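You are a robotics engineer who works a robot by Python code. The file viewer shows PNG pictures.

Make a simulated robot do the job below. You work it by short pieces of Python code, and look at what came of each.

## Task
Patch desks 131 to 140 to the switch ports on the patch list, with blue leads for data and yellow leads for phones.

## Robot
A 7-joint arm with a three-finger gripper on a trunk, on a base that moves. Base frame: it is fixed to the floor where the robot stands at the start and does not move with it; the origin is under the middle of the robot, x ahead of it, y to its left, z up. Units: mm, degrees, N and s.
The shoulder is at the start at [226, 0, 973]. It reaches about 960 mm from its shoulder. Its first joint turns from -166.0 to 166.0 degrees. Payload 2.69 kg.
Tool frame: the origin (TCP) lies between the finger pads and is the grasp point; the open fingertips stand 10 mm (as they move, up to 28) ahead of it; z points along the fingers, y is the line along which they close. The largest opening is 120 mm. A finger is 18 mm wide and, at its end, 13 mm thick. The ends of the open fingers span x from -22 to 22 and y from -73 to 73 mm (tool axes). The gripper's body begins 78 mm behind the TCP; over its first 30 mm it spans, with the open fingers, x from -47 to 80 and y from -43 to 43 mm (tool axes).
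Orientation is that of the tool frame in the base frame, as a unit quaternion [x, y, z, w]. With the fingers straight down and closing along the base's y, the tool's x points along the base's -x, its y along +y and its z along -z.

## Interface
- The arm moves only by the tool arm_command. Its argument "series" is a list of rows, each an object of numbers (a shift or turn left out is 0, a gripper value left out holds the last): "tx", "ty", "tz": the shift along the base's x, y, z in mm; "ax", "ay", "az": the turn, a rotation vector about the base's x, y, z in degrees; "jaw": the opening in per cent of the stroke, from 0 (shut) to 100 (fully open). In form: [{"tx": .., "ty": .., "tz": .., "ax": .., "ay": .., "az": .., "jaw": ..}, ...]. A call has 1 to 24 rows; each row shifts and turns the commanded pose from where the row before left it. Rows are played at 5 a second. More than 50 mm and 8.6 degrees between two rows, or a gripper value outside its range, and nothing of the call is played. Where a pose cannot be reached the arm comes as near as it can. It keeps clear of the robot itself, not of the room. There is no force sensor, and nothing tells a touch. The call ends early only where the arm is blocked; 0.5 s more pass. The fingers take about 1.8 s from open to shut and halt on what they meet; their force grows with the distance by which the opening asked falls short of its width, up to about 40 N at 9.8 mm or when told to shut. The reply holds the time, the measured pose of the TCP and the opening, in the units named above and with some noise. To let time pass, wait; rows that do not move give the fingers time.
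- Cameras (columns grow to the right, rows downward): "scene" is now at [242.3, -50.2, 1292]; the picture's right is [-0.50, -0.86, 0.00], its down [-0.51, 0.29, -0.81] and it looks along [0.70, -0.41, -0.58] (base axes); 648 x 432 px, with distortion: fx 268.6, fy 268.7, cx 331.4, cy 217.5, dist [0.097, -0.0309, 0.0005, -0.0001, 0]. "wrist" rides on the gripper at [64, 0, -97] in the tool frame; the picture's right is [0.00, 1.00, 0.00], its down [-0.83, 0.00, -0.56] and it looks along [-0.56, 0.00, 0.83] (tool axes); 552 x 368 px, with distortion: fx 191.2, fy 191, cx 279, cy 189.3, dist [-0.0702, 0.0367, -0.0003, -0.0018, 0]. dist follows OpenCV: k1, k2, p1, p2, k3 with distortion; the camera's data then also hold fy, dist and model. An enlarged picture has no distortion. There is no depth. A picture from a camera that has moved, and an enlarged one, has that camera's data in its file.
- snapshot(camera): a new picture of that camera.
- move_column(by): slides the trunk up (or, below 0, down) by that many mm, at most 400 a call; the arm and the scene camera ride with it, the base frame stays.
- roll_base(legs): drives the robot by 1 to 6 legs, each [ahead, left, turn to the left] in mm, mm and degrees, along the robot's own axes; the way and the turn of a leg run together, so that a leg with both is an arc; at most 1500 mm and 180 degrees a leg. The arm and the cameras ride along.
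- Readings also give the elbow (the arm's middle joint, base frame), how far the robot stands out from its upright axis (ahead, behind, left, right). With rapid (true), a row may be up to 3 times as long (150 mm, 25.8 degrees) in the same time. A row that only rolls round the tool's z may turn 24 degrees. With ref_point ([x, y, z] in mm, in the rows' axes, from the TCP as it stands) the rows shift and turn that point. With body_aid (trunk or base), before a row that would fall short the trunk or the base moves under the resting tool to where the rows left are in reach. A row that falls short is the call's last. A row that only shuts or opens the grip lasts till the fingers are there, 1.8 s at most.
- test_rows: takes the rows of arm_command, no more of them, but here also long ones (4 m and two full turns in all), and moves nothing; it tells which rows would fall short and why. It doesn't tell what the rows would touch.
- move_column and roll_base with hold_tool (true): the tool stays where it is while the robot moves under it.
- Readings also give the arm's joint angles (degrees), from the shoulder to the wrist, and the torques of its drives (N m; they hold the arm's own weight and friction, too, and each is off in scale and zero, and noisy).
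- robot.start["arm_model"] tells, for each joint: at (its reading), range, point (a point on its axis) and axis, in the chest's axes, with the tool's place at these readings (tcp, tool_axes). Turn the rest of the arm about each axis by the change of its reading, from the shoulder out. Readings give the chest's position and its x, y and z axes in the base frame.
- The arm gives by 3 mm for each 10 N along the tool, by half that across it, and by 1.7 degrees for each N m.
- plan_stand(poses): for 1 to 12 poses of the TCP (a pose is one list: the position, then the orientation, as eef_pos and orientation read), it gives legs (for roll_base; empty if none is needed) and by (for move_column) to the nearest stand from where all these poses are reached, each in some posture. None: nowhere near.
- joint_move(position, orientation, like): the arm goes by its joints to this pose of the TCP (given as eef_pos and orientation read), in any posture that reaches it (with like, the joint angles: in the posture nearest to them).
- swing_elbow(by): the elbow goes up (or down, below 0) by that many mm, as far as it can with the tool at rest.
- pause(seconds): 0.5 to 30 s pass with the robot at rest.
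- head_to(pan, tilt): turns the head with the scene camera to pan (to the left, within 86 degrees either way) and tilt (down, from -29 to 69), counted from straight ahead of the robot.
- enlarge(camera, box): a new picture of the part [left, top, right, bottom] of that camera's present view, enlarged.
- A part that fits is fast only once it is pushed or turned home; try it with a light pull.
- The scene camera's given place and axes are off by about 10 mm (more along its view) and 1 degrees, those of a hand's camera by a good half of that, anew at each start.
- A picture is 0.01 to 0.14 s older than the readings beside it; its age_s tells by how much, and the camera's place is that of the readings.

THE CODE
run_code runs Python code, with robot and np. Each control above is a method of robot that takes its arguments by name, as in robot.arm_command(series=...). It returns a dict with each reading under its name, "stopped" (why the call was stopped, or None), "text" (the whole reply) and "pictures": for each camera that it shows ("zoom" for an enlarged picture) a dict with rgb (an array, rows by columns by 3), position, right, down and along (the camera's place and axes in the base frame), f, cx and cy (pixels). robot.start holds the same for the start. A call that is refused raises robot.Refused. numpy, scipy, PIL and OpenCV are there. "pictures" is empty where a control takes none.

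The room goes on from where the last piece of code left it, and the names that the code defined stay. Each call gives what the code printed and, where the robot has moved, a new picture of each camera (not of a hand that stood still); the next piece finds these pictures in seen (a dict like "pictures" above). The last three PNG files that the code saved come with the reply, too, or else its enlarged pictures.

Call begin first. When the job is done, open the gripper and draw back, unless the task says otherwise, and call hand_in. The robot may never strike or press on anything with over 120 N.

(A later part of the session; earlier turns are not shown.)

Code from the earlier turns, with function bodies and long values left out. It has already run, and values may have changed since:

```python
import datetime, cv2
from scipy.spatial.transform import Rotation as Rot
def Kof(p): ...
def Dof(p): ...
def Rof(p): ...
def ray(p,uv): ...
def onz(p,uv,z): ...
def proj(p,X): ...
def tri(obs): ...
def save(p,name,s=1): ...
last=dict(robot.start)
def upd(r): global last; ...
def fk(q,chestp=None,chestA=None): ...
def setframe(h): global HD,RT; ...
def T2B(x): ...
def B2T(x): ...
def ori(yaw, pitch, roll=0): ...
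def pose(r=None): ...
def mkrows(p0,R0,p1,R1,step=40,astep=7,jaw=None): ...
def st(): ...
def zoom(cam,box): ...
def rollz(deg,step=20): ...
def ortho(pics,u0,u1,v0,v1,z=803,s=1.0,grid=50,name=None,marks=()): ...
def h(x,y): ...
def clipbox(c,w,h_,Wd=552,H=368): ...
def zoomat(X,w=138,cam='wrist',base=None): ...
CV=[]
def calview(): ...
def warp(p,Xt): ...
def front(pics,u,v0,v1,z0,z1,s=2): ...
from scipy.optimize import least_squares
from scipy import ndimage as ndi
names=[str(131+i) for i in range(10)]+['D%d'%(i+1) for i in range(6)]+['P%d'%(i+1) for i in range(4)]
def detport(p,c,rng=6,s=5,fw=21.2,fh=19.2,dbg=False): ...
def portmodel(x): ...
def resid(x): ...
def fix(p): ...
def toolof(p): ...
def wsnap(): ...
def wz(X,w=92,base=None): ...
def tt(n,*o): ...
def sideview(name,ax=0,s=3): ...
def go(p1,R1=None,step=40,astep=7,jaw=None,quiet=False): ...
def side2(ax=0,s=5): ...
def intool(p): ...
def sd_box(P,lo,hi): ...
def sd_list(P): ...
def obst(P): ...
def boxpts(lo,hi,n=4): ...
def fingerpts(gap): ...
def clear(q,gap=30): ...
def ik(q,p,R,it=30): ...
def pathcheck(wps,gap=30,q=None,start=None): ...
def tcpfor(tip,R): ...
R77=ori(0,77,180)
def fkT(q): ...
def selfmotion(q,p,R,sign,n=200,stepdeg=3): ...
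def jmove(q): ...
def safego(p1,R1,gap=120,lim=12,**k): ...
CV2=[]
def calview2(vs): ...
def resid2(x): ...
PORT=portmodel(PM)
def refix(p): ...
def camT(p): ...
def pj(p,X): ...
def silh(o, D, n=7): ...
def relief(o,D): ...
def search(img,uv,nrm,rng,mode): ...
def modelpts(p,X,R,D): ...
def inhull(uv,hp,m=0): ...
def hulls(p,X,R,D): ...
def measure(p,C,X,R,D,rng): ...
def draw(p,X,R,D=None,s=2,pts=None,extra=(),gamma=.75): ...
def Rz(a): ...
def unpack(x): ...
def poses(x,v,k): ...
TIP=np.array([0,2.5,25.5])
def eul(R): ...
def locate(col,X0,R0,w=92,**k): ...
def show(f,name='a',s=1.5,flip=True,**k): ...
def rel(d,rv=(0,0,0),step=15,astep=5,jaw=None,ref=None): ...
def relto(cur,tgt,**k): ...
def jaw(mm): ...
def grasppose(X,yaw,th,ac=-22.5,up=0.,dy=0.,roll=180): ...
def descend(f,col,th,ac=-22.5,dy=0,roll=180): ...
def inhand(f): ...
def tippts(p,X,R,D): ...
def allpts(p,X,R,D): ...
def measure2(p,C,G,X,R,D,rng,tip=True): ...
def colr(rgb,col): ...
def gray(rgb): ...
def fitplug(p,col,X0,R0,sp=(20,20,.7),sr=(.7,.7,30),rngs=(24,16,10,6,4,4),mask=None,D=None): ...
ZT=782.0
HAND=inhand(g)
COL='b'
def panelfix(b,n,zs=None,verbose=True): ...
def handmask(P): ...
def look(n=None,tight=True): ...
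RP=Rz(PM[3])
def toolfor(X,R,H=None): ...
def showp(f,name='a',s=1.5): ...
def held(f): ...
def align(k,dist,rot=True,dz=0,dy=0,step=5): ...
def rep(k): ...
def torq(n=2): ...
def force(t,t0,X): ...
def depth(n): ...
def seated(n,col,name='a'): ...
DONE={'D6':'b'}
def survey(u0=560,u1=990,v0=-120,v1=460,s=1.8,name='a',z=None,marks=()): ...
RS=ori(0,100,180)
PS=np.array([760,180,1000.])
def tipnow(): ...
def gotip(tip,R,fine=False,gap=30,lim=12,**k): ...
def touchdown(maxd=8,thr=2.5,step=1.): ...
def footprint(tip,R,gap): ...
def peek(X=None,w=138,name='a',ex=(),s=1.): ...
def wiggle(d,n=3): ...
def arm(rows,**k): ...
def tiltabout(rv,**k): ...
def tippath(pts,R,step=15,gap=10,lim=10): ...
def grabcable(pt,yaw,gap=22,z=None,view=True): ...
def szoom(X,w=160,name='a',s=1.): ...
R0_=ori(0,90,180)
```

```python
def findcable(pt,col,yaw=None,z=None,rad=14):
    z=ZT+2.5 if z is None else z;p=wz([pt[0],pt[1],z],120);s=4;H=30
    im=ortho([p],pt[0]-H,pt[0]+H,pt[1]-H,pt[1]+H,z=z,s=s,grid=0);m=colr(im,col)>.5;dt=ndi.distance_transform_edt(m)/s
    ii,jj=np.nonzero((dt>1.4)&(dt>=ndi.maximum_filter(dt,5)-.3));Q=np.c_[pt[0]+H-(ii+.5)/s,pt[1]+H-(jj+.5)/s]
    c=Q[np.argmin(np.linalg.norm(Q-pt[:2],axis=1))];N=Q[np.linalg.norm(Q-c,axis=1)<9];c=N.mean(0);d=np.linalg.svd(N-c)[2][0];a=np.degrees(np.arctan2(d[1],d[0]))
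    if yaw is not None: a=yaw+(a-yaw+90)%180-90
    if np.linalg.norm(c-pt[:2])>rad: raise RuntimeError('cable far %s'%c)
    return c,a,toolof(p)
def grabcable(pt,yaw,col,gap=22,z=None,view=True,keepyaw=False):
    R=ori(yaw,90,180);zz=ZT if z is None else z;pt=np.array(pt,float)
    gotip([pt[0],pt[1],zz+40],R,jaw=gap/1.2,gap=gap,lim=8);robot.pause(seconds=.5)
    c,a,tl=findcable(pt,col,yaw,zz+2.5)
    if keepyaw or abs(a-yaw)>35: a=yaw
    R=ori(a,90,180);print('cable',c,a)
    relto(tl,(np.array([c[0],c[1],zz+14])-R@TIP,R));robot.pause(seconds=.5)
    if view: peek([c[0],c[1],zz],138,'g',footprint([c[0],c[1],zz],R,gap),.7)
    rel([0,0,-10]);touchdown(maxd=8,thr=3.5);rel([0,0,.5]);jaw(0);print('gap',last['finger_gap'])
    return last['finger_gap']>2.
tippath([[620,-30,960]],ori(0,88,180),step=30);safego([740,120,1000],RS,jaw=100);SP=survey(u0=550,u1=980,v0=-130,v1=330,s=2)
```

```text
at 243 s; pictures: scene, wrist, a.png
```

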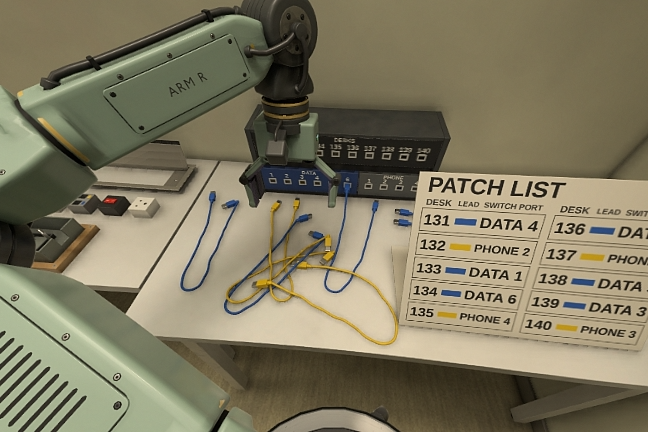

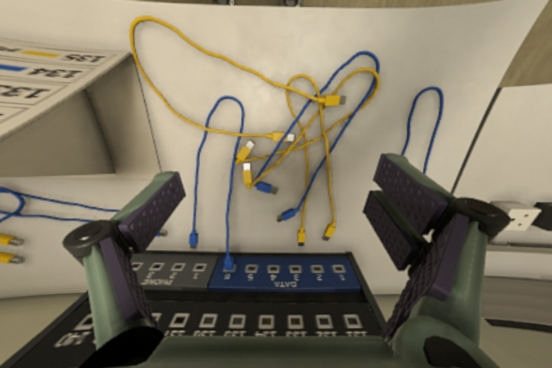

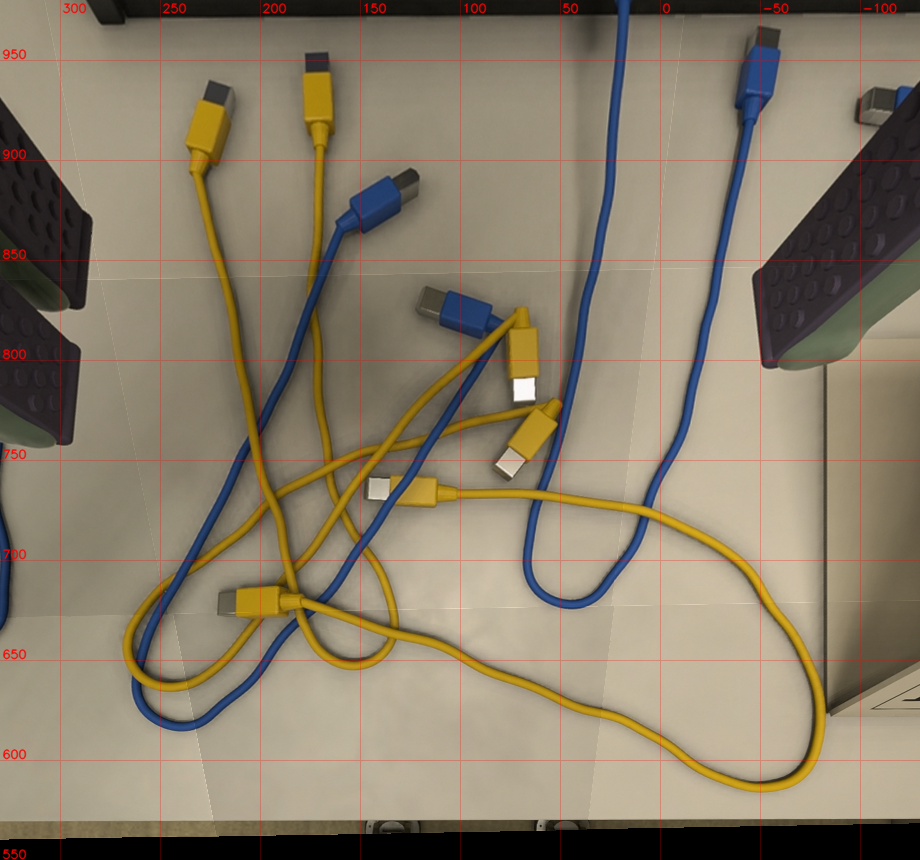

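```python
def solvepanel(ob,c,wr=1.):
    def res(x): return np.r_[np.concatenate([np.cross(Rot.from_rotvec(x[3:],degrees=True).apply(X-c)+c+x[:3]-o,r_) for X,o,r_ in ob]),x[:3]*.02,x[3:]*wr]
    s_=least_squares(res,np.zeros(6),loss='soft_l1',f_scale=.15);return s_.x,np.linalg.norm(s_.fun[:-6].reshape(-1,3),axis=1)
LS=4
def labgrid(m,mg=0):
    hw=(15 if m[0]=='1' else 8)+mg;hh=9.+mg;ys=np.arange(-hw,hw+1e-6,1/LS);zs=np.arange(-hh,hh+1e-6,1/LS);zz,vv=np.meshgrid(-zs,-ys,indexing='ij')
    return PORT[m]+[0,0,20.5]+np.stack([0*zz,vv,zz],-1)
LAB={}
for c in CV[:5]+CV2:
    zs=[fix(z) for z in c['z']];ob=[]
    for z in zs:
        for m in names:
            d=detport(z,PORT[m],rng=6)
            if d is not None and abs(d[2]-21.2)<.9 and abs(d[3]-19.4)<1: o=B2T(z['position']);r_=d[0]-o;ob.append((PORT[m],o,r_/np.linalg.norm(r_),m))
    if len(ob)<5: continue
    cc=np.mean([o[0] for o in ob],0);x,e=solvepanel([o[:3] for o in ob],cc,.1);Rr=Rot.from_rotvec(x[3:],degrees=True).as_matrix()
    for z in zs:
        for m in set(o[3] for o in ob):
            G_=(labgrid(m)-cc)@Rr.T+cc+x[:3];im,ok=warp(z,G_)
            if not ok.all(): continue
            q=pj(z,np.array([G_[0,0],G_[0,LS],G_[LS,0]]));sc=min(np.linalg.norm(q[1]-q[0]),np.linalg.norm(q[2]-q[0]))
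            if m not in LAB or sc>LAB[m][1]: LAB[m]=(im,sc)
print({m:round(float(LAB[m][1]),1) for m in names if m in LAB})
save(np.vstack([np.hstack([LAB[m][0] for m in names[:10]]),np.hstack([np.pad(LAB[m][0],((0,0),(28,28),(0,0))) for m in names[10:]])]),'a',.8)
def detlab(z,m,off,mg=4):
    G_=labgrid(m,mg)+off;im,ok=warp(z,G_)
    if not ok.all(): return None
    g=lambda a: ndi.gaussian_filter(a[...,0].astype(np.float32),1.)
    res=cv2.matchTemplate(g(im),g(LAB[m][0]),cv2.TM_CCOEFF_NORMED);_,sc,_,(x,y)=cv2.minMaxLoc(res)
    if sc<.88 or min(x,y)<1 or x>res.shape[1]-2 or y>res.shape[0]-2: return None
    sub=lambda a,b,c:.5*(a-c)/(a-2*b+c)
    dx=(x+sub(*res[y,x-1:x+2]))/LS-mg;dy=(y+sub(*res[y-1:y+2,x]))/LS-mg
    return PORT[m]+[0,0,20.5]+off+[0,-dx,-dy]
POFF=np.zeros(3)
def panelfix(b,n,zs=None,verbose=True,mg=4):
    c=PORT[n];zs=list(zs or [wz(c+[0,0,10],92,base=b)])
    for dv in(-105,105):
        X=c+[0,dv,10]
        if -200<X[1]<290: zs.append(wz(X,150,base=b))
    if not -100<c[1]<180: zs.append(wz(c+[0,-190*np.sign(c[1]),10],150,base=b))
    ob=[];nm=[]
    for z in zs:
        o=B2T(z['position'])
        for m in names:
            if abs(PORT[m][1]-c[1])>230: continue
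            d=None if m in DONE else detport(z,PORT[m]+POFF,rng=mg)
            if d is not None and abs(d[2]-21.2)<.9 and abs(d[3]-19.4)<1.0: r_=d[0]-o;ob.append((PORT[m],o,r_/np.linalg.norm(r_)));nm.append(m)
            d=detlab(z,m,POFF,mg)
            if d is not None: r_=d-o;ob.append((PORT[m]+[0,0,20.5],o,r_/np.linalg.norm(r_)));nm.append('L'+m)
    if len(ob)<3 or np.ptp([o[0][1] for o in ob])<60: print('few marks',nm);return None
    x,e=solvepanel(ob,c)
    if verbose or e.max()>.6: print('panel d',x,nm,'err',e.max().round(2),np.median(e).round(2))
    return x[:3]
b=wsnap();print(panelfix(b,'D3'))
```

```text
{'131': 2.4, '132': 3.1, '133': 3.5, '134': 3.8, '135': 3.8, '136': 3.8, '137': 2.3, '138': 2.1, '139': 2.1, '140': 1.9, 'D1': 2.1, 'D2': 2.2, 'D3': 3.1, 'D4': 3.0, 'D5': 3.1, 'D6': 2.9, 'P1': 1.6, 'P2': 1.5, 'P3': 1.5, 'P4': 1.5}
panel d [-1.55 -0.04  1.76 -0.15 -0.21  0.15] ['D2', 'LD2', 'D3', 'LD3', 'D4', 'LD4', 'D3', 'LD3', 'D4', 'LD4', 'D5', 'LD5', 'LD6', 'P1', 'LP1', 'P2', 'D1', 'LD1', 'D2', 'LD2', 'D3', 'LD3'] err 0.2 0.08
[-1.55 -0.04  1.76]
at 243 s; pictures: a.png
```

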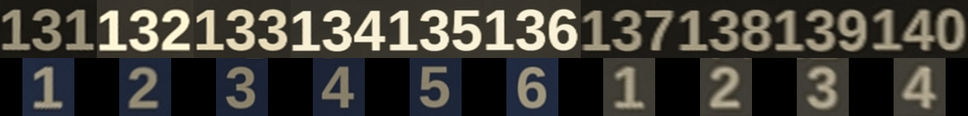

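```python
POFF=np.array([-1.5,0,1.])
gotip([730,50,900],ori(-50,90,180),jaw=18)
ok=grabcable([730,34],-97,'y')
if ok:
    rel([0,0,5]);rel([-8,-30,0],step=8);rel([-22,-8,0],step=8);rel([0,0,-4]);jaw(22);rel([0,0,60]);
    go([720,80,900],ori(-40,92,180),jaw=70);robot.pause(seconds=.5);b=wsnap()
    ortho([b]+[wz([u,v,ZT+8],140,base=b) for u in(660,730) for v in(200,120,40)],620,800,-20,260,z=ZT+8,s=3,name='a')
```

```text
cable [731.98  33.23] -98.02801066019231
touch after 2.0 F [ 0.33  0.53 -4.22] tip [731.21  32.35 784.62]
gap 3.8
at 264 s; pictures: scene, wrist, g.png, a.png
```

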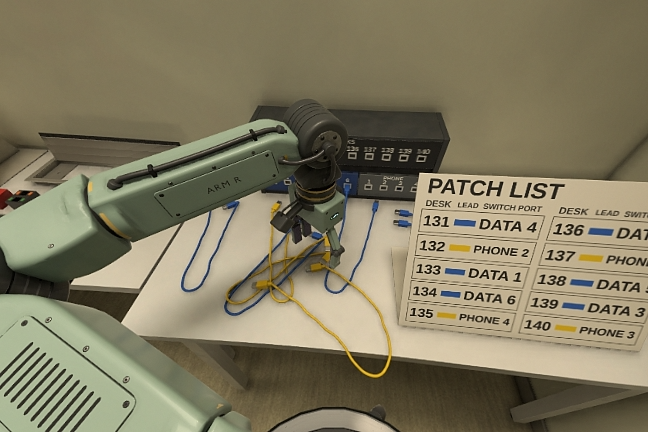

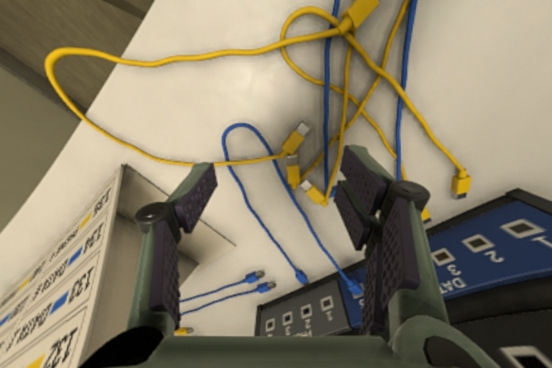

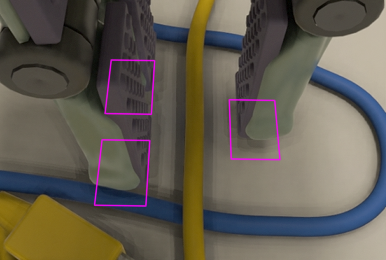

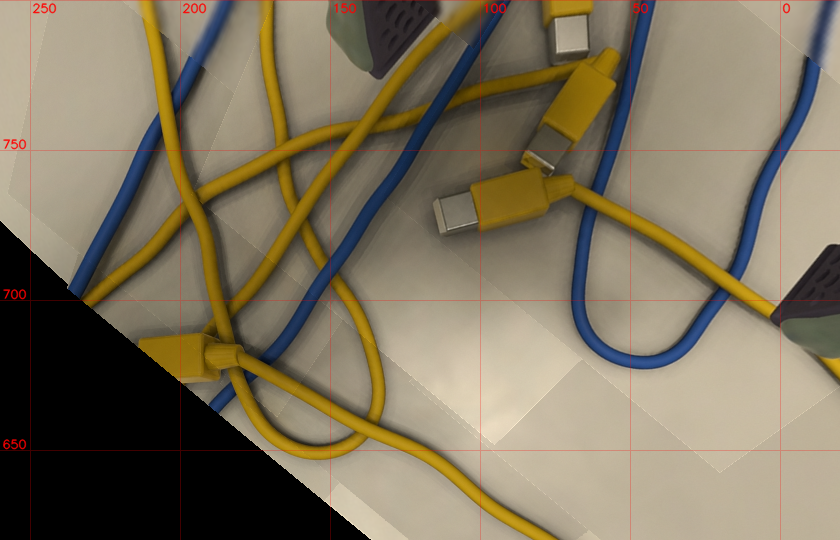

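```python
def Rx(a): return Rot.from_euler('x',a,degrees=True).as_matrix()
def findplug(col,X,yaw,zs=.8,tilt=.7,spread=1,w=120):
    b=wsnap();X=np.array(X,float);z=wz(X+Rz(yaw)@[-12,0,0],w,base=b);best={}
    for roll in(0,90):
        cands=[]
        for dy,da,dyaw in([(0,0,0),(4,0,0),(-4,0,0),(0,5,0),(0,-5,0),(0,0,14),(0,0,-14)] if spread else [(0,0,0)]):
            X0=X+Rz(yaw)@[da,dy,1 if roll else 0];sp=(10,10,zs) if roll==0 else (10,zs,10);sr=(tilt,tilt,25) if roll==0 else (tilt,25,tilt)
            try: cands.append(fitplug(z,col,X0,Rz(yaw+dyaw)@Rx(roll),sp=sp,sr=sr,rngs=(20,14,10,6,4,4)))
            except Exception as e: pass
        best[roll]=max(cands,key=lambda f:f['good'])
    roll=max(best,key=lambda r:best[r]['good']);f=best[roll];f['tool']=toolof(b);f['side']=roll==90
    print('found',f['X'],'ypr',eul(f['R']),'good flat %.2f side %.2f'%(best[0]['good'],best[90]['good']));return f
def heading(R): return np.degrees(np.arctan2(R[1,0],R[0,0]))
def gpose(f,th,ac,up=0,dy=0,roll=180,yaw=None):
    X=f['X'].copy();R=f['R'];yw=heading(R) if yaw is None else yaw+(heading(R)-yaw+180)%360-180
    X[2]+=R[2,0]*(-11.6)-(1 if f.get('side') else 0);return grasppose(X,yw,th,ac,up,dy,roll)
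def hover(col,X,yaw,th,ac=-22.5,gap=27,roll=180,dz=0,**k):
    X=np.array([X[0],X[1],ZT+6+dz]);p1,R1=grasppose(X,yaw,th,ac,up=32,roll=roll)
    p,R=pose()
    if np.linalg.norm((p-p1)[:2])>25 or Rot.from_matrix(R@R1.T).magnitude()>.3: safego(p1+[0,0,max(0,min(50,p[2]-p1[2]))],R1,gap=gap+10,jaw=gap/1.2,lim=8)
    safego(p1,R1,gap=gap+5,jaw=gap/1.2,lim=5);robot.pause(seconds=.7)
    f=findplug(col,X,yaw,**k);f.update(col=col,th=th,ac=ac,gap=gap,roll=roll,k=k)
    p1,R1=gpose(f,th,ac,roll=roll);show(f,'h',s=1,extra=footprint(p1+R1@TIP,R1,gap));return f
def take(f,dy=0,up=0,ac=None):
    global HAND,COL
    col,th,roll=f['col'],f['th'],f['roll'];ac=f['ac'] if ac is None else ac;COL=col;side=f['side'];tl=f['k'].get('tilt',.7)
    def loc(f):
        b=wsnap();z=wz(f['X']+f['R']@[-10,0,0],92,base=b)
        g=fitplug(z,col,f['X'],f['R'],sp=(2.5,2.5,2.5),sr=(tl,4,tl) if side else (tl,tl,4),rngs=(14,10,6,4,4));g['tool']=toolof(b);g['side']=side;return g
    relto(f['tool'],gpose(f,th,ac,9,dy,roll));robot.pause(seconds=.5);f2=loc(f)
    if f2['good']<.3: show(f2,'h',s=1);raise RuntimeError('poor fit %.2f'%f2['good'])
    t0=torq(1);relto(f2['tool'],gpose(f2,th,ac,up,dy,roll),step=3);t=torq(1);Fv=force(t,t0,f2['X']);f3=loc(f2)
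    H0=inhand(f3);jaw(0);upd(robot.pause(seconds=.5));HAND=(H0[0].copy(),H0[1].copy());HAND[0][1]=2.5+.0
    yw=heading(f3['R']);Rt=f3['tool'][1];ty=heading(Rt@np.diag([-1,1,1]) if roll==180 else Rt)
    HAND=(HAND[0],Rt.T@Rz((ty-yw+180)%360-180)@f3['R'])
    print('took: F',Fv,'good %.2f'%f3['good'],'hand',H0[0],'gap',last['finger_gap'])
    return 11<last['finger_gap']<16.5
def recheck(name='h'):
    global HAND
    robot.pause(seconds=.5);k=look();o,R=k['tool'];X,Rr=held(k);ang=np.degrees(Rot.from_matrix(Rr.T@k['R']).as_rotvec());print('rot in hand',ang)
    k2=dict(k,X=X,R=Rr);show(k2,name,s=1);return k
def carry(pts,yaws,step=20,lim=8):
    # pts: positions of the plug's front; yaws: its headings
    side=abs((pose()[1]@HAND[1])[2,1])>.7;roll=np.sign((pose()[1]@HAND[1])[2,1])*90 if side else 0
    T=[toolfor(p,Rz(y)@Rx(roll)) for p,y in zip(pts,yaws)]
    return tippath([t[0]+t[1]@TIP for t in T],[t[1] for t in T],step=step,gap=15,lim=lim)
def putdown(gap=26,up=45):
    touchdown(maxd=12,thr=2.5,step=1.5);rel([0,0,.7]);jaw(gap);rel([0,0,up])
go([700,100,900],ori(50,90,180));f=hover('y',[733,103],102,90,ac=-4,gap=24)
```

```text
found [728.1   98.12 787.82] ypr [104.23   0.19   0.05] good flat 0.65 side 0.41
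at 270 s; pictures: scene, wrist, h.png
```

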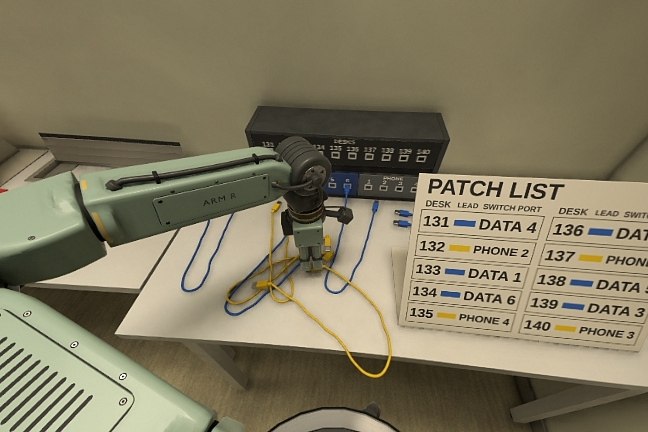

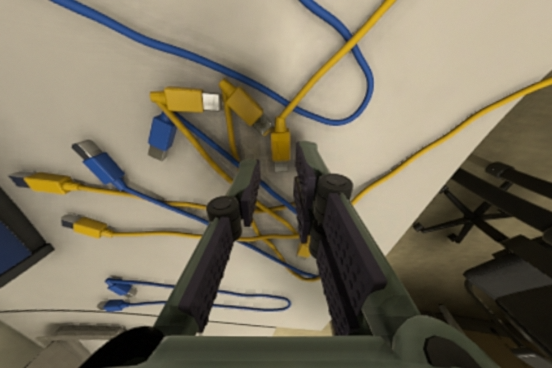

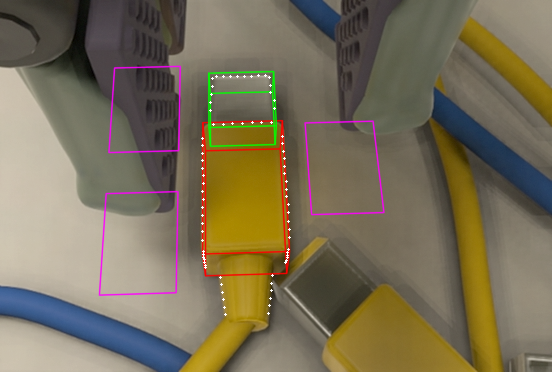

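```python
if take(f,ac=-5):
    rel([0,0,25]);k=recheck()
    carry([[740,70,860],[800,0,870],[880,-66,830],[880,-66,793]],[70,30,0,0]);putdown()
    f=hover('y',[880,-66],0,77,gap=26)
```

```text
took: F [ 0.1   0.14 -0.66] good 0.47 hand [-5.11  2.54 19.29] gap 14.7
in hand shift [-0.6   0.44 -1.03] ypr [104.89   4.04  -0.16] good 0.23 med 0.37 gap 14.7
rot in hand [-0.4   2.99  0.86]
UNSAFE {'fore-list': 36, 'wrist-list': 27, 'hand-list': -1} [-41.  96.  93. 101. -94. -85. -60.] 0.0
Traceback (most recent call last):
  File "code69", line 4, in <module>
    carry([[740,70,860],[800,0,870],[880,-66,830],[880,-66,793]],[70,30,0,0]);putdown()
    ~~~~~^^^^^^^^^^^^^^^^^^^^^^^^^^^^^^^^^^^^^^^^^^^^^^^^^^^^^^^^^^^^^^^^^^^^
  File "code68", line 47, in carry
    return tippath([t[0]+t[1]@TIP for t in T],[t[1] for t in T],step=step,gap=15,lim=lim)
  File "code57", line 5, in tippath
    if (w and min(w.values())<lim) or e>.01: print('UNSAFE',w,q,e);raise RuntimeError('unsafe')
                                                                   ^^^^^^^^^^^^^^^^^^^^^^^^^^^^
RuntimeError: unsafe
at 276 s; pictures: scene, wrist, h.png
```

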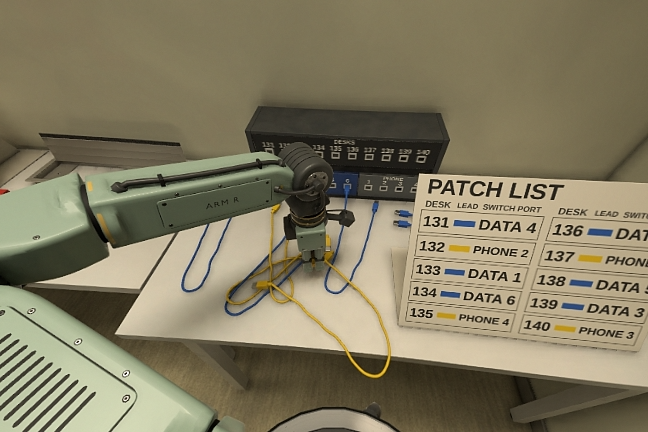

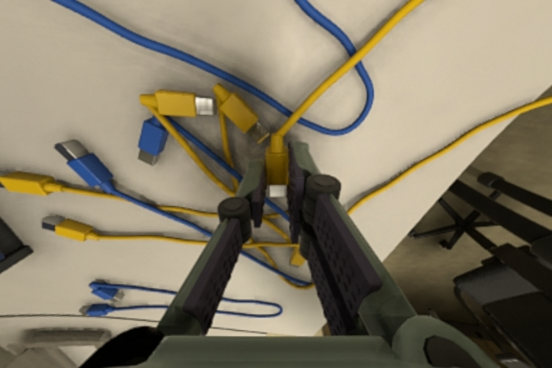

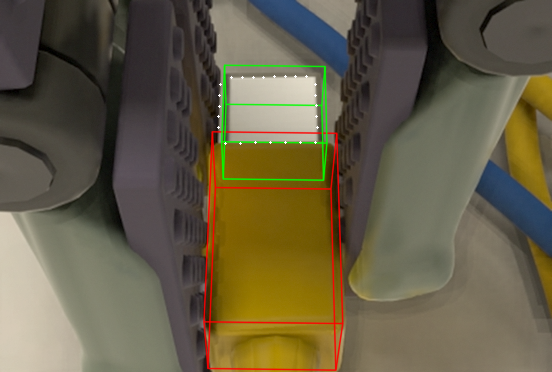

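```python
def sd_poly(P,poly,v0,v1):
    poly=np.array(poly,float);Q=P[:,[0,2]];ds=[];ins=np.ones(len(P),bool)
    for i in range(len(poly)):
        a,b=poly[i],poly[(i+1)%len(poly)];t=np.clip((Q-a)@(b-a)/((b-a)@(b-a)),0,1);ds.append(np.linalg.norm(Q-a-t[:,None]*(b-a),axis=1))
        ins&=((b-a)[0]*(Q-a)[:,1]-(b-a)[1]*(Q-a)[:,0])>0
    d=np.stack([np.min(ds,0)*np.where(ins,-1,1),np.maximum(v0-P[:,1],P[:,1]-v1)],1)
    return np.linalg.norm(np.maximum(d,0),axis=1)+np.minimum(d.max(1),0)
def sd_list(P):
    T3=[[613,783],[808,783],[777,1043]]
    return np.min([sd_poly(P,[[612,783],[630,783],[781,1040],[771,1045]],-516,-82),sd_poly(P,T3,-185,-155),sd_poly(P,T3,-435,-405),sd_box(P,[613,-516,780],[812,-82,786])],0)
carry([[740,70,860],[800,10,870],[890,-64,830],[890,-64,793]],[70,30,0,0]);putdown()
f=hover('y',[890,-64],0,77,gap=26)
```

```text
UNSAFE {'fore-list': 36, 'wrist-list': 28, 'hand-list': 6} [-40.  96.  93.  99. -94. -85. -59.] 0.0
Traceback (most recent call last):
  File "code70", line 12, in <module>
    carry([[740,70,860],[800,10,870],[890,-64,830],[890,-64,793]],[70,30,0,0]);putdown()
    ~~~~~^^^^^^^^^^^^^^^^^^^^^^^^^^^^^^^^^^^^^^^^^^^^^^^^^^^^^^^^^^^^^^^^^^^^^
  File "code68", line 47, in carry
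    return tippath([t[0]+t[1]@TIP for t in T],[t[1] for t in T],step=step,gap=15,lim=lim)
  File "code57", line 5, in tippath
    if (w and min(w.values())<lim) or e>.01: print('UNSAFE',w,q,e);raise RuntimeError('unsafe')
                                                                   ^^^^^^^^^^^^^^^^^^^^^^^^^^^^
RuntimeError: unsafe
at 276 s; pictures: none, as the robot has not moved
```

```python
carry([[760,90,860],[860,40,875],[890,-58,850],[890,-62,793]],[45,0,0,0]);putdown()
f=hover('y',[890,-62],0,77,gap=26)
```

```text
touch after 3.0 F [-0.06 -0.16 -3.05] tip [882.59 -63.47 782.13]
UNSAFE {'fore-list': -8, 'wrist-list': -9, 'hand-list': 11, 'fing-table': 31} [-46.  99.  91. 114. -86. -81. -69.] 0.0
Traceback (most recent call last):
  File "code71", line 3, in <module>
    f=hover('y',[890,-62],0,77,gap=26)
  File "code68", line 22, in hover
    safego(p1,R1,gap=gap+5,jaw=gap/1.2,lim=5);robot.pause(seconds=.7)
    ~~~~~~^^^^^^^^^^^^^^^^^^^^^^^^^^^^^^^^^^^
  File "code31", line 4, in safego
    if (w and min(w.values())<lim) or e>.01: print('UNSAFE',w,q,e);raise RuntimeError('unsafe')
                                                                   ^^^^^^^^^^^^^^^^^^^^^^^^^^^^
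RuntimeError: unsafe
at 288 s; pictures: scene, wrist
```

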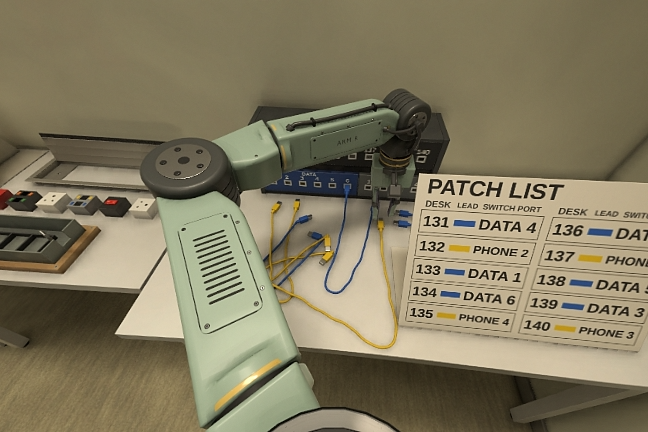

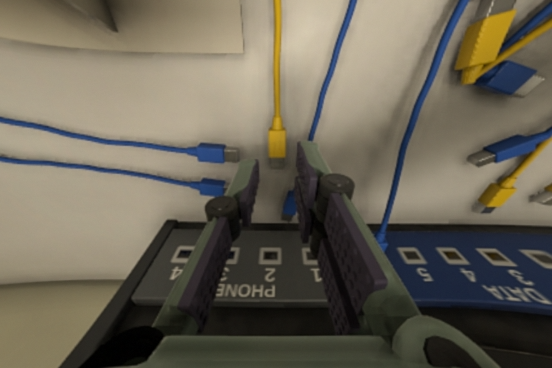

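```python
f=hover('y',[890,-62],0,90,ac=-12,gap=26)
if take(f):
    carry([[892,-58,815],[915,-4,815],[915,-4,792]],[0,0,0]);putdown()
    f=hover('y',[915,-4],0,77,gap=25)
```

```text
found [886.2  -62.42 788.3 ] ypr [ 0.57 -0.25  0.15] good flat 0.80 side 0.31
took: F [ 0.37 -0.38 -4.12] good 0.77 hand [-11.42   2.51  20.96] gap 14.7
touch after 6.0 F [ 0.2  -0.11 -5.67] tip [901.77  -3.88 782.89]
found [911.8   -3.77 787.76] ypr [ 3.55 -0.03 -0.29] good flat 0.81 side 0.34
at 305 s; pictures: scene, wrist, h.png
```

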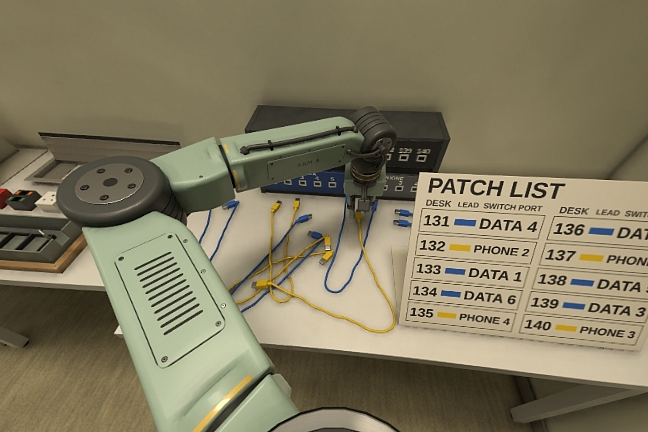

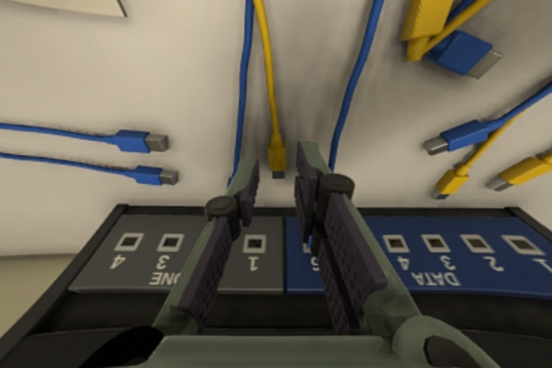

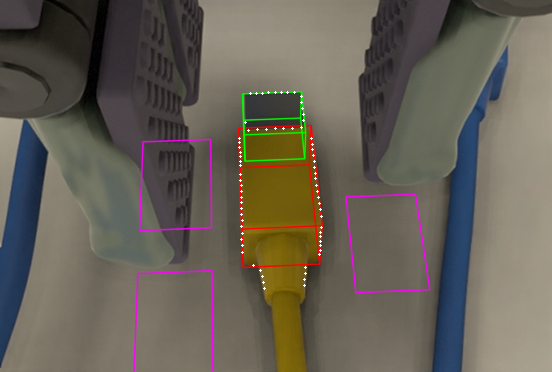

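```python
def minclear(gap=15): return {a:round(b) for a,b in clear(last['joint angles'],gap).items() if b<45}
def sense(n,verbose=True):
    robot.pause(seconds=.5);b=wsnap();k=dict(tool=toolof(b));X,R=held(k);z=wz(X+R@[0,0,0],92,base=b)
    d=panelfix(b,n,[z],verbose=False)
    if d is None: raise RuntimeError('no panel fix')
    k.update(port=PORT[n]+d,X=X,R=R,p=z,pts=None);k['e']=RP.T@(X-k['port']);k['ypr']=eul(RP.T@R)
    if verbose: print(n,'front-port',k['e'],'ypr',k['ypr'])
    return k
def preinsert(n):
    k=sense(n);align(k,-17);k=sense(n)
    if np.abs(k['e'][1:]).max()>.35: align(k,-17,rot=False);k=sense(n)
    showp(k,'p',s=1.3);return k
def push(n,k,fmax=14):
    t0=torq(2);e=k['e'];rel(RP@[-7-e[0],-e[1],-e[2]],step=1.5);k=sense(n,False);Fv=force(torq(1),t0,k['port']);print('in',k['e'],'F',Fv)
    if k['e'][0]<-9.5 or np.linalg.norm(Fv)>12: showp(k,'q',s=1.3);print('BLOCKED');return False
    rel(RP@[-k['e'][0]+2.5,0,0],step=1.2);over=0
    for i in range(7):
        k=sense(n,False);Fv=force(torq(1),t0,k['port']);print('  ',k['e'],'F',Fv)
        if Fv[0]>fmax-2 or np.linalg.norm(Fv)>22: break
        rel(RP@[1.5,0,0])
    showp(k,'q',s=1.3);home=k['e'][0]
    if home<-.9: print('NOT HOME');return False
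    back=0
    for i in range(8):
        d=max(.8,(Fv[0]+3)/3.4);rel(RP@[-d,0,0],step=1.5);back+=d;Fv=force(torq(1),t0,k['port'])
        if Fv[0]<-2.5: break
    k=sense(n,False);print('pull',Fv,k['e'])
    if k['e'][0]<home-.6 or Fv[0]>-1.5: print('CAME BACK');return False
    rel(RP@[back*.85,0,0],step=1.5);rel(RP@[-back*.5,0,0],step=1.5);return True
def release(n,gap=27,back=(-14,0,35)):
    jaw(gap);rel(back,step=12);robot.pause(seconds=.5);DONE[n]=COL;return seated(n,COL,'s')
if take(f):
    rel([0,0,22]);k=recheck()
    carry([[925,-10,845],[948,-60,850],PORT['P4']+[-28,0,15],PORT['P4']+[-28,0,1]],[0,0,0,0]);print(minclear())
    k=preinsert('P4')
```

```text
took: F [ 0.65 -0.06 -0.28] good 0.73 hand [-21.87   3.24  30.56] gap 14.9
in hand shift [-0.02  0.05  0.05] ypr [ 3.54 -0.36 -0.45] good 0.31 med 0.20 gap 14.9
rot in hand [-0.25  0.03 -0.4 ]
{'fore-list': 9, 'wrist-panel': 41, 'hand-list': 16, 'hand-panel': 28, 'fing-panel': 26, 'fing-table': 42}
P4 front-port [-27.99  -0.71  -0.97] ypr [-0.37 -0.1   0.15]
P4 front-port [-17.7    0.08  -0.95] ypr [-0.26 -0.09  0.13]
P4 front-port [-16.77   0.19   0.04] ypr [-0.31 -0.04  0.19]
at 318 s; pictures: scene, wrist, h.png, p.png
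```

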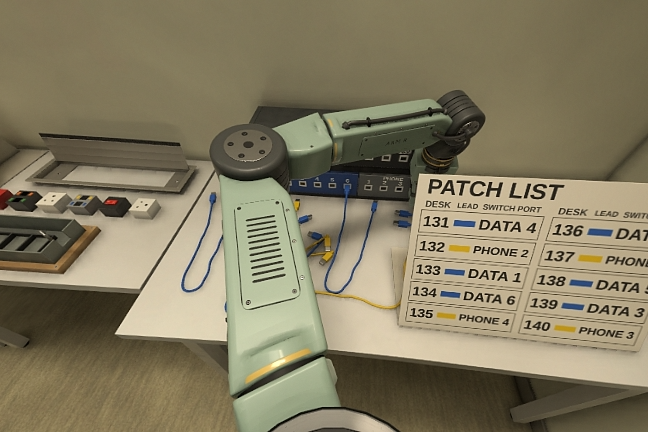

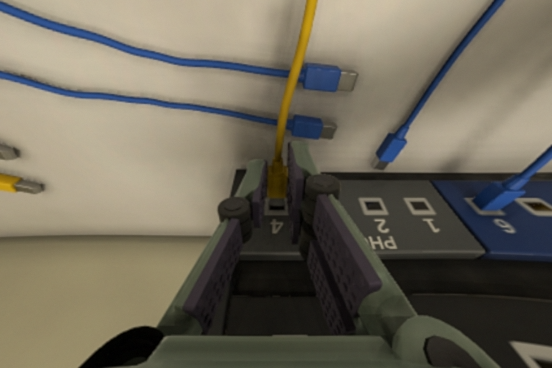

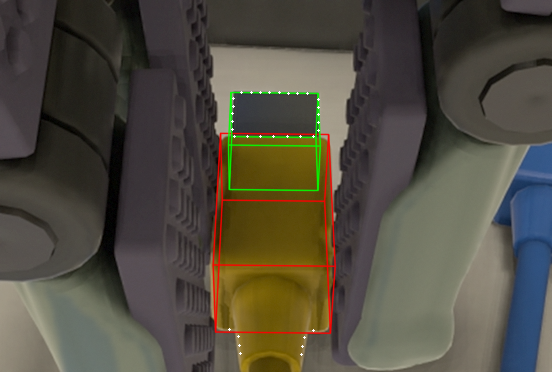

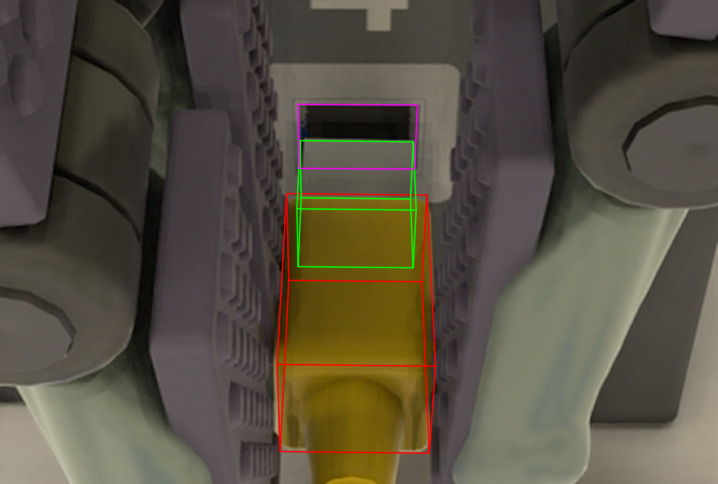

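```python
if push('P4',k):
    release('P4',back=(-10,0,35));print(minclear())
    tippath([[940,-150,900],[930,0,920],[800,140,975]],[R77,R77,RS],step=30,gap=30);jaw(120)
    SP=survey(u0=550,u1=980,v0=-130,v1=330,s=2)
```

```text
few marks ['P1', 'LP1', 'P2', 'LP2', 'P1', 'LP1']
Traceback (most recent call last):
  File "code74", line 2, in <module>
    if push('P4',k):
       ~~~~^^^^^^^^
  File "code73", line 15, in push
    t0=torq(2);e=k['e'];rel(RP@[-7-e[0],-e[1],-e[2]],step=1.5);k=sense(n,False);Fv=force(torq(1),t0,k['port']);print('in',k['e'],'F',Fv)
                                                                 ~~~~~^^^^^^^^^
  File "code73", line 6, in sense
    if d is None: raise RuntimeError('no panel fix')
                  ^^^^^^^^^^^^^^^^^^^^^^^^^^^^^^^^^^
RuntimeError: no panel fix
at 321 s; pictures: scene, wrist, 700_zoom.png, 701_zoom.png, 702_zoom.png
```

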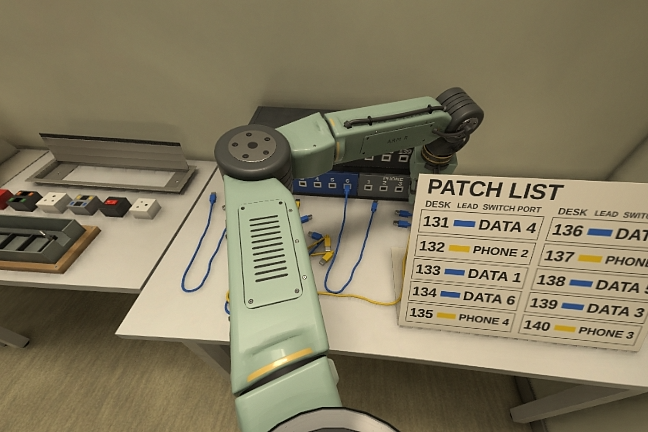

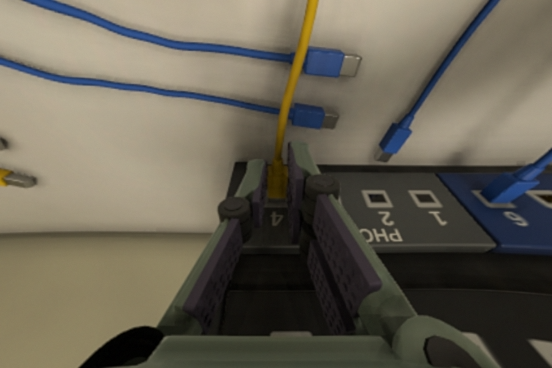

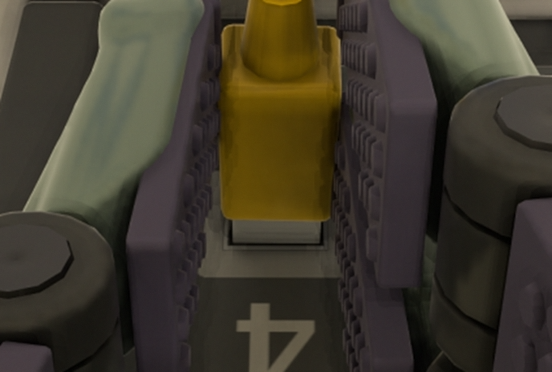

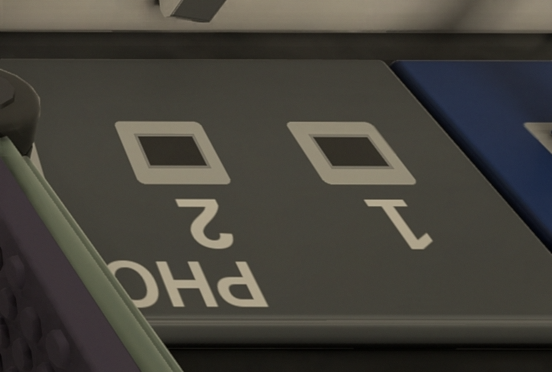

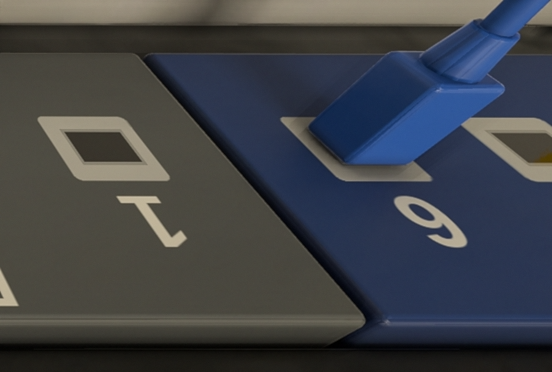

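```python
def panelfix(b,n,zs=None,verbose=True,mg=4):
    c=PORT[n];zs=[wz(c+[0,0,14],92,base=b)]
    for dv in(-105,105):
        X=c+[0,dv,12]
        if -200<X[1]<290: zs.append(wz(X,160,base=b))
    if not -100<c[1]<180: zs.append(wz(c+[0,-190*np.sign(c[1]),12],150,base=b))
    ob=[];nm=[]
    for z in zs:
        o=B2T(z['position'])
        for m in names:
            if abs(PORT[m][1]-c[1])>260: continue
            d=None if m in DONE else detport(z,PORT[m]+POFF,rng=mg)
            if d is not None and abs(d[2]-21.2)<.9 and abs(d[3]-19.4)<1.0: r_=d[0]-o;ob.append((PORT[m],o,r_/np.linalg.norm(r_)));nm.append(m)
            d=detlab(z,m,POFF,mg)
            if d is not None: r_=d-o;ob.append((PORT[m]+[0,0,20.5],o,r_/np.linalg.norm(r_)));nm.append('L'+m)
    if len(ob)<2 or np.ptp([o[0][1] for o in ob])<40: print('few marks',nm);return None
    x,e=solvepanel(ob,c)
    if verbose or e.max()>.6 or len(ob)<3: print('panel d',x,nm,'err',e.max().round(2),np.median(e).round(2))
    return x[:3]
rel(RP@[-11,0,0],step=2);k=preinsert('P4')
def away(n):
    v=PORT[n][1];tippath([[938,v,900],[925,max(v,0),920],[800,140,975]],[R77,R77,RS],step=30,gap=30);jaw(120)
if push('P4',k):
    release('P4',back=(-10,0,35));print(minclear());away('P4')
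    SP=survey(u0=550,u1=980,v0=-130,v1=330,s=2)
```

```text
P4 front-port [-17.28   0.25   0.01] ypr [-0.37  0.36  0.06]
P4 front-port [-17.01   0.47   0.13] ypr [ 0.16 -0.23  0.21]
P4 front-port [-16.92  -0.55   0.17] ypr [ 0.21 -0.06  0.09]
in [-7.86  0.    0.5 ] F [ 2.34 -0.42 -1.48]
   [-0.7  -0.03  0.65] F [ 7.74 -0.81 -1.81]
   [-0.58 -0.02  0.63] F [11.65 -1.41 -1.83]
   [-0.67 -0.05  0.77] F [14.39 -1.58 -1.98]
pull [-2.9   0.09 -1.45] [-0.58 -0.05  0.54]
P4 seated: front-port [ 0.06 -0.1   0.1 ] good 0.49
{'fore-list': 38, 'wrist-panel': 40, 'hand-list': 38, 'hand-panel': 17, 'fing-panel': 9}
at 349 s; pictures: scene, wrist, q.png, s.png, a.png
```

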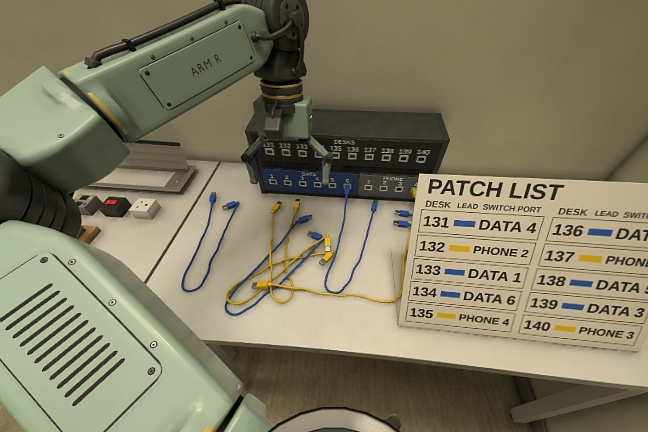

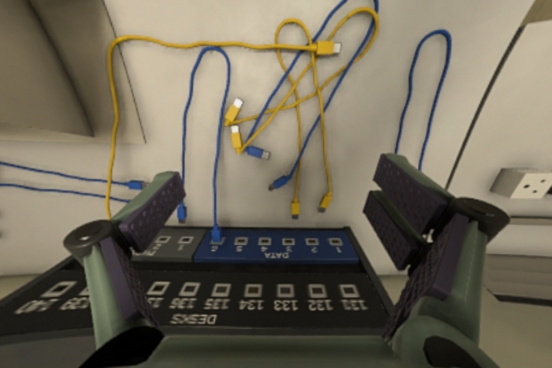

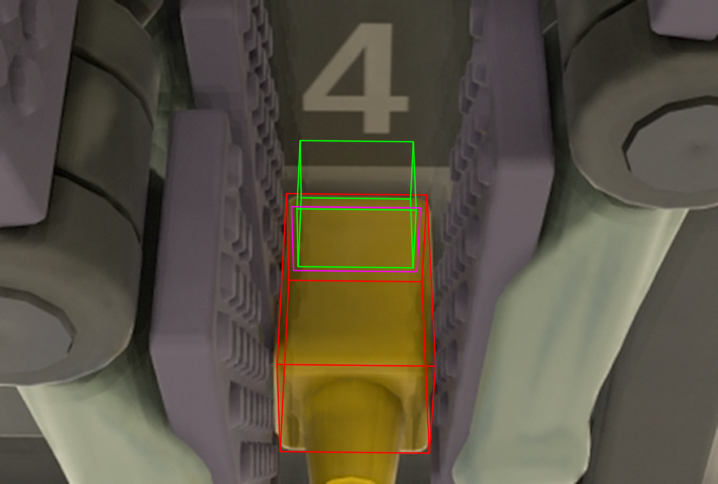

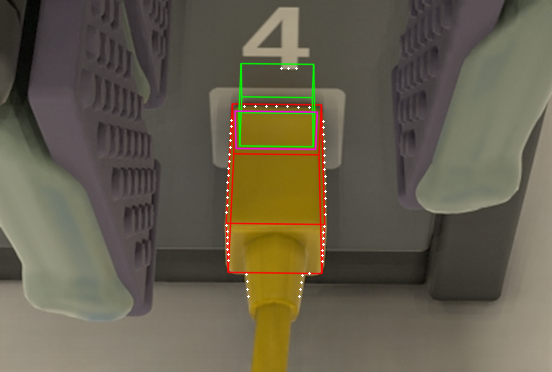

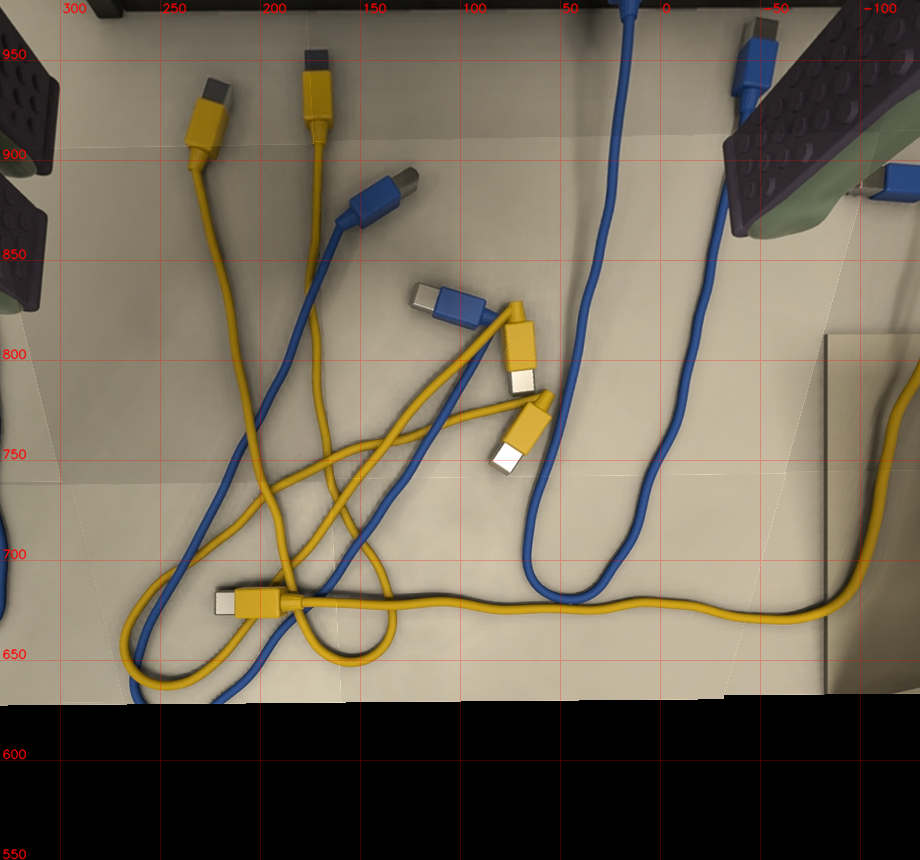

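```python
go([700,180,920],ori(45,90,180),jaw=22)
f=hover('y',[679,211],90,90,ac=-12,gap=23,dz=5,zs=4,tilt=12)
```

```text
found [676.44 209.09 789.85] ypr [93.56 14.36  7.97] good flat 0.72 side 0.47
at 354 s; pictures: scene, wrist, h.png
```

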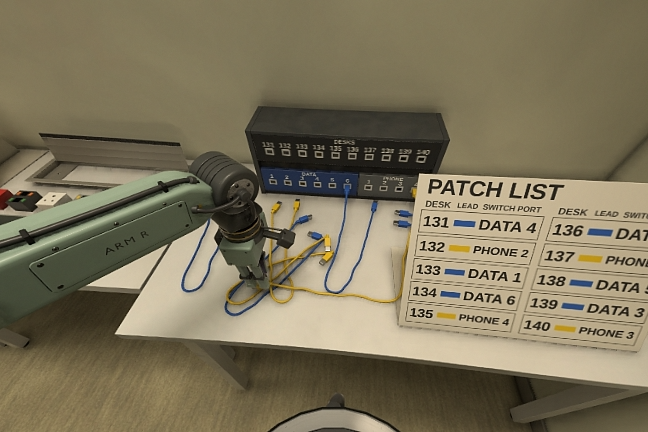

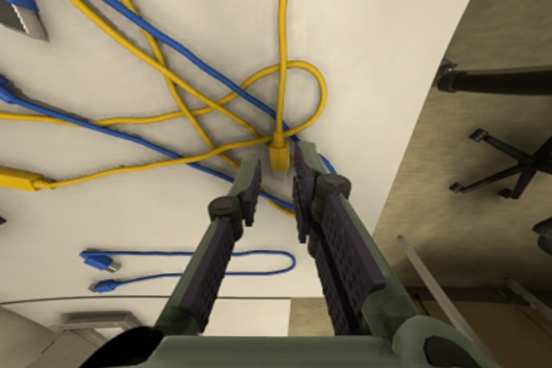

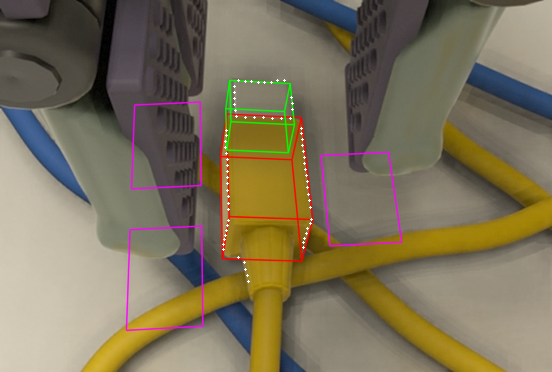

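```python
def movehand(d,dyaw=0,step=15,lim=8):
    t,R=pose();t=t+R@TIP;return tippath([t+np.array(d,float)],Rz(dyaw)@R,step=step,gap=15,lim=lim)
if take(f,ac=-9,up=4.5):
    rel([0,0,35]);movehand([-76,-14,0],0);t=tipnow()[0];rel([0,0,ZT+11-t[2]]);putdown()
    go([700,180,900],ori(30,90,180),jaw=22)
    f=hover('y',[928,224],-15,90,ac=-12,gap=25)
```

```text
took: F [-0.03  0.14 -0.15] good 0.55 hand [-9.14  2.4  26.3 ] gap 15.2
touch after 7.5 F [ 0.16 -0.14 -4.54] tip [599.68 185.81 787.73]
found [928.25 224.69 787.71] ypr [-23.1   -0.03   0.38] good flat 0.75 side 0.40
at 375 s; pictures: scene, wrist, h.png
```

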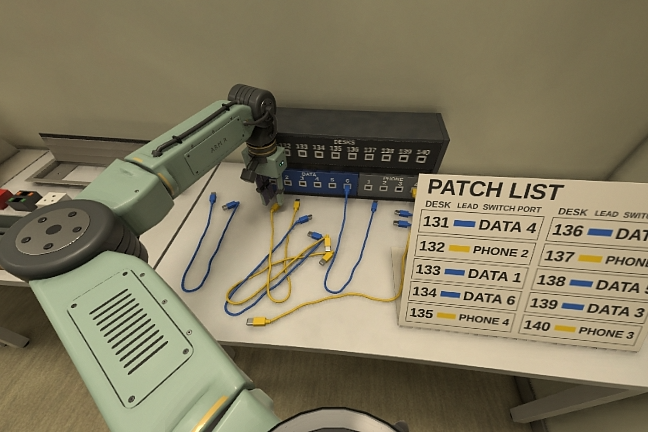

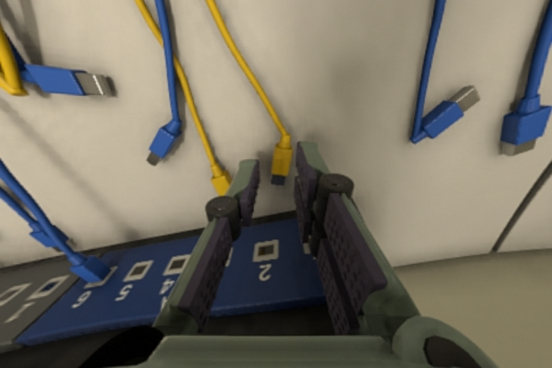

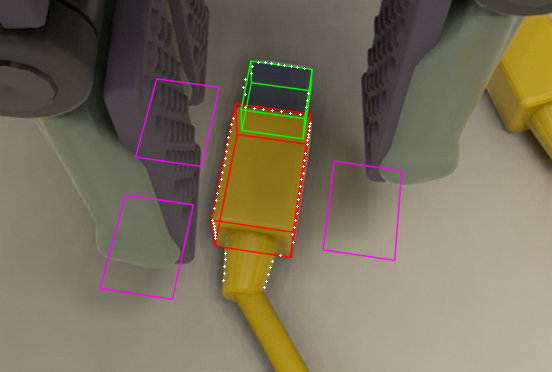

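```python
if take(f):
    carry([[915,222,830],[880,205,900],[820,170,980],[770,90,990],[745,10,910],[745,-45,830],[745,-50,794]],[-23,-23,-30,-45,-60,-65,-65]);putdown()
    tippath([[740,20,900],[770,140,975]],[ori(-40,90,180),RS],step=30,gap=30);jaw(120)
    SP=survey(u0=560,u1=980,v0=-130,v1=330,s=2)
```

```text
took: F [ 0.23 -0.   -0.63] good 0.69 hand [-11.92   3.3   19.98] gap 14.5
UNSAFE {'fore-list': -4, 'wrist-list': -6, 'wrist-panel': 26, 'hand-list': -3, 'hand-panel': 20, 'fing-list': 25} [-55.  95.  90. 129. -94. -86.  -8.] 0.0
Traceback (most recent call last):
  File "code78", line 3, in <module>
    carry([[915,222,830],[880,205,900],[820,170,980],[770,90,990],[745,10,910],[745,-45,830],[745,-50,794]],[-23,-23,-30,-45,-60,-65,-65]);putdown()
    ~~~~~^^^^^^^^^^^^^^^^^^^^^^^^^^^^^^^^^^^^^^^^^^^^^^^^^^^^^^^^^^^^^^^^^^^^^^^^^^^^^^^^^^^^^^^^^^^^^^^^^^^^^^^^^^^^^^^^^^^^^^^^^^^^^^^^^
  File "code68", line 47, in carry
    return tippath([t[0]+t[1]@TIP for t in T],[t[1] for t in T],step=step,gap=15,lim=lim)
  File "code57", line 5, in tippath
    if (w and min(w.values())<lim) or e>.01: print('UNSAFE',w,q,e);raise RuntimeError('unsafe')
                                                                   ^^^^^^^^^^^^^^^^^^^^^^^^^^^^
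RuntimeError: unsafe
at 380 s; pictures: scene, wrist, 848_zoom.png, 853_zoom.png
```

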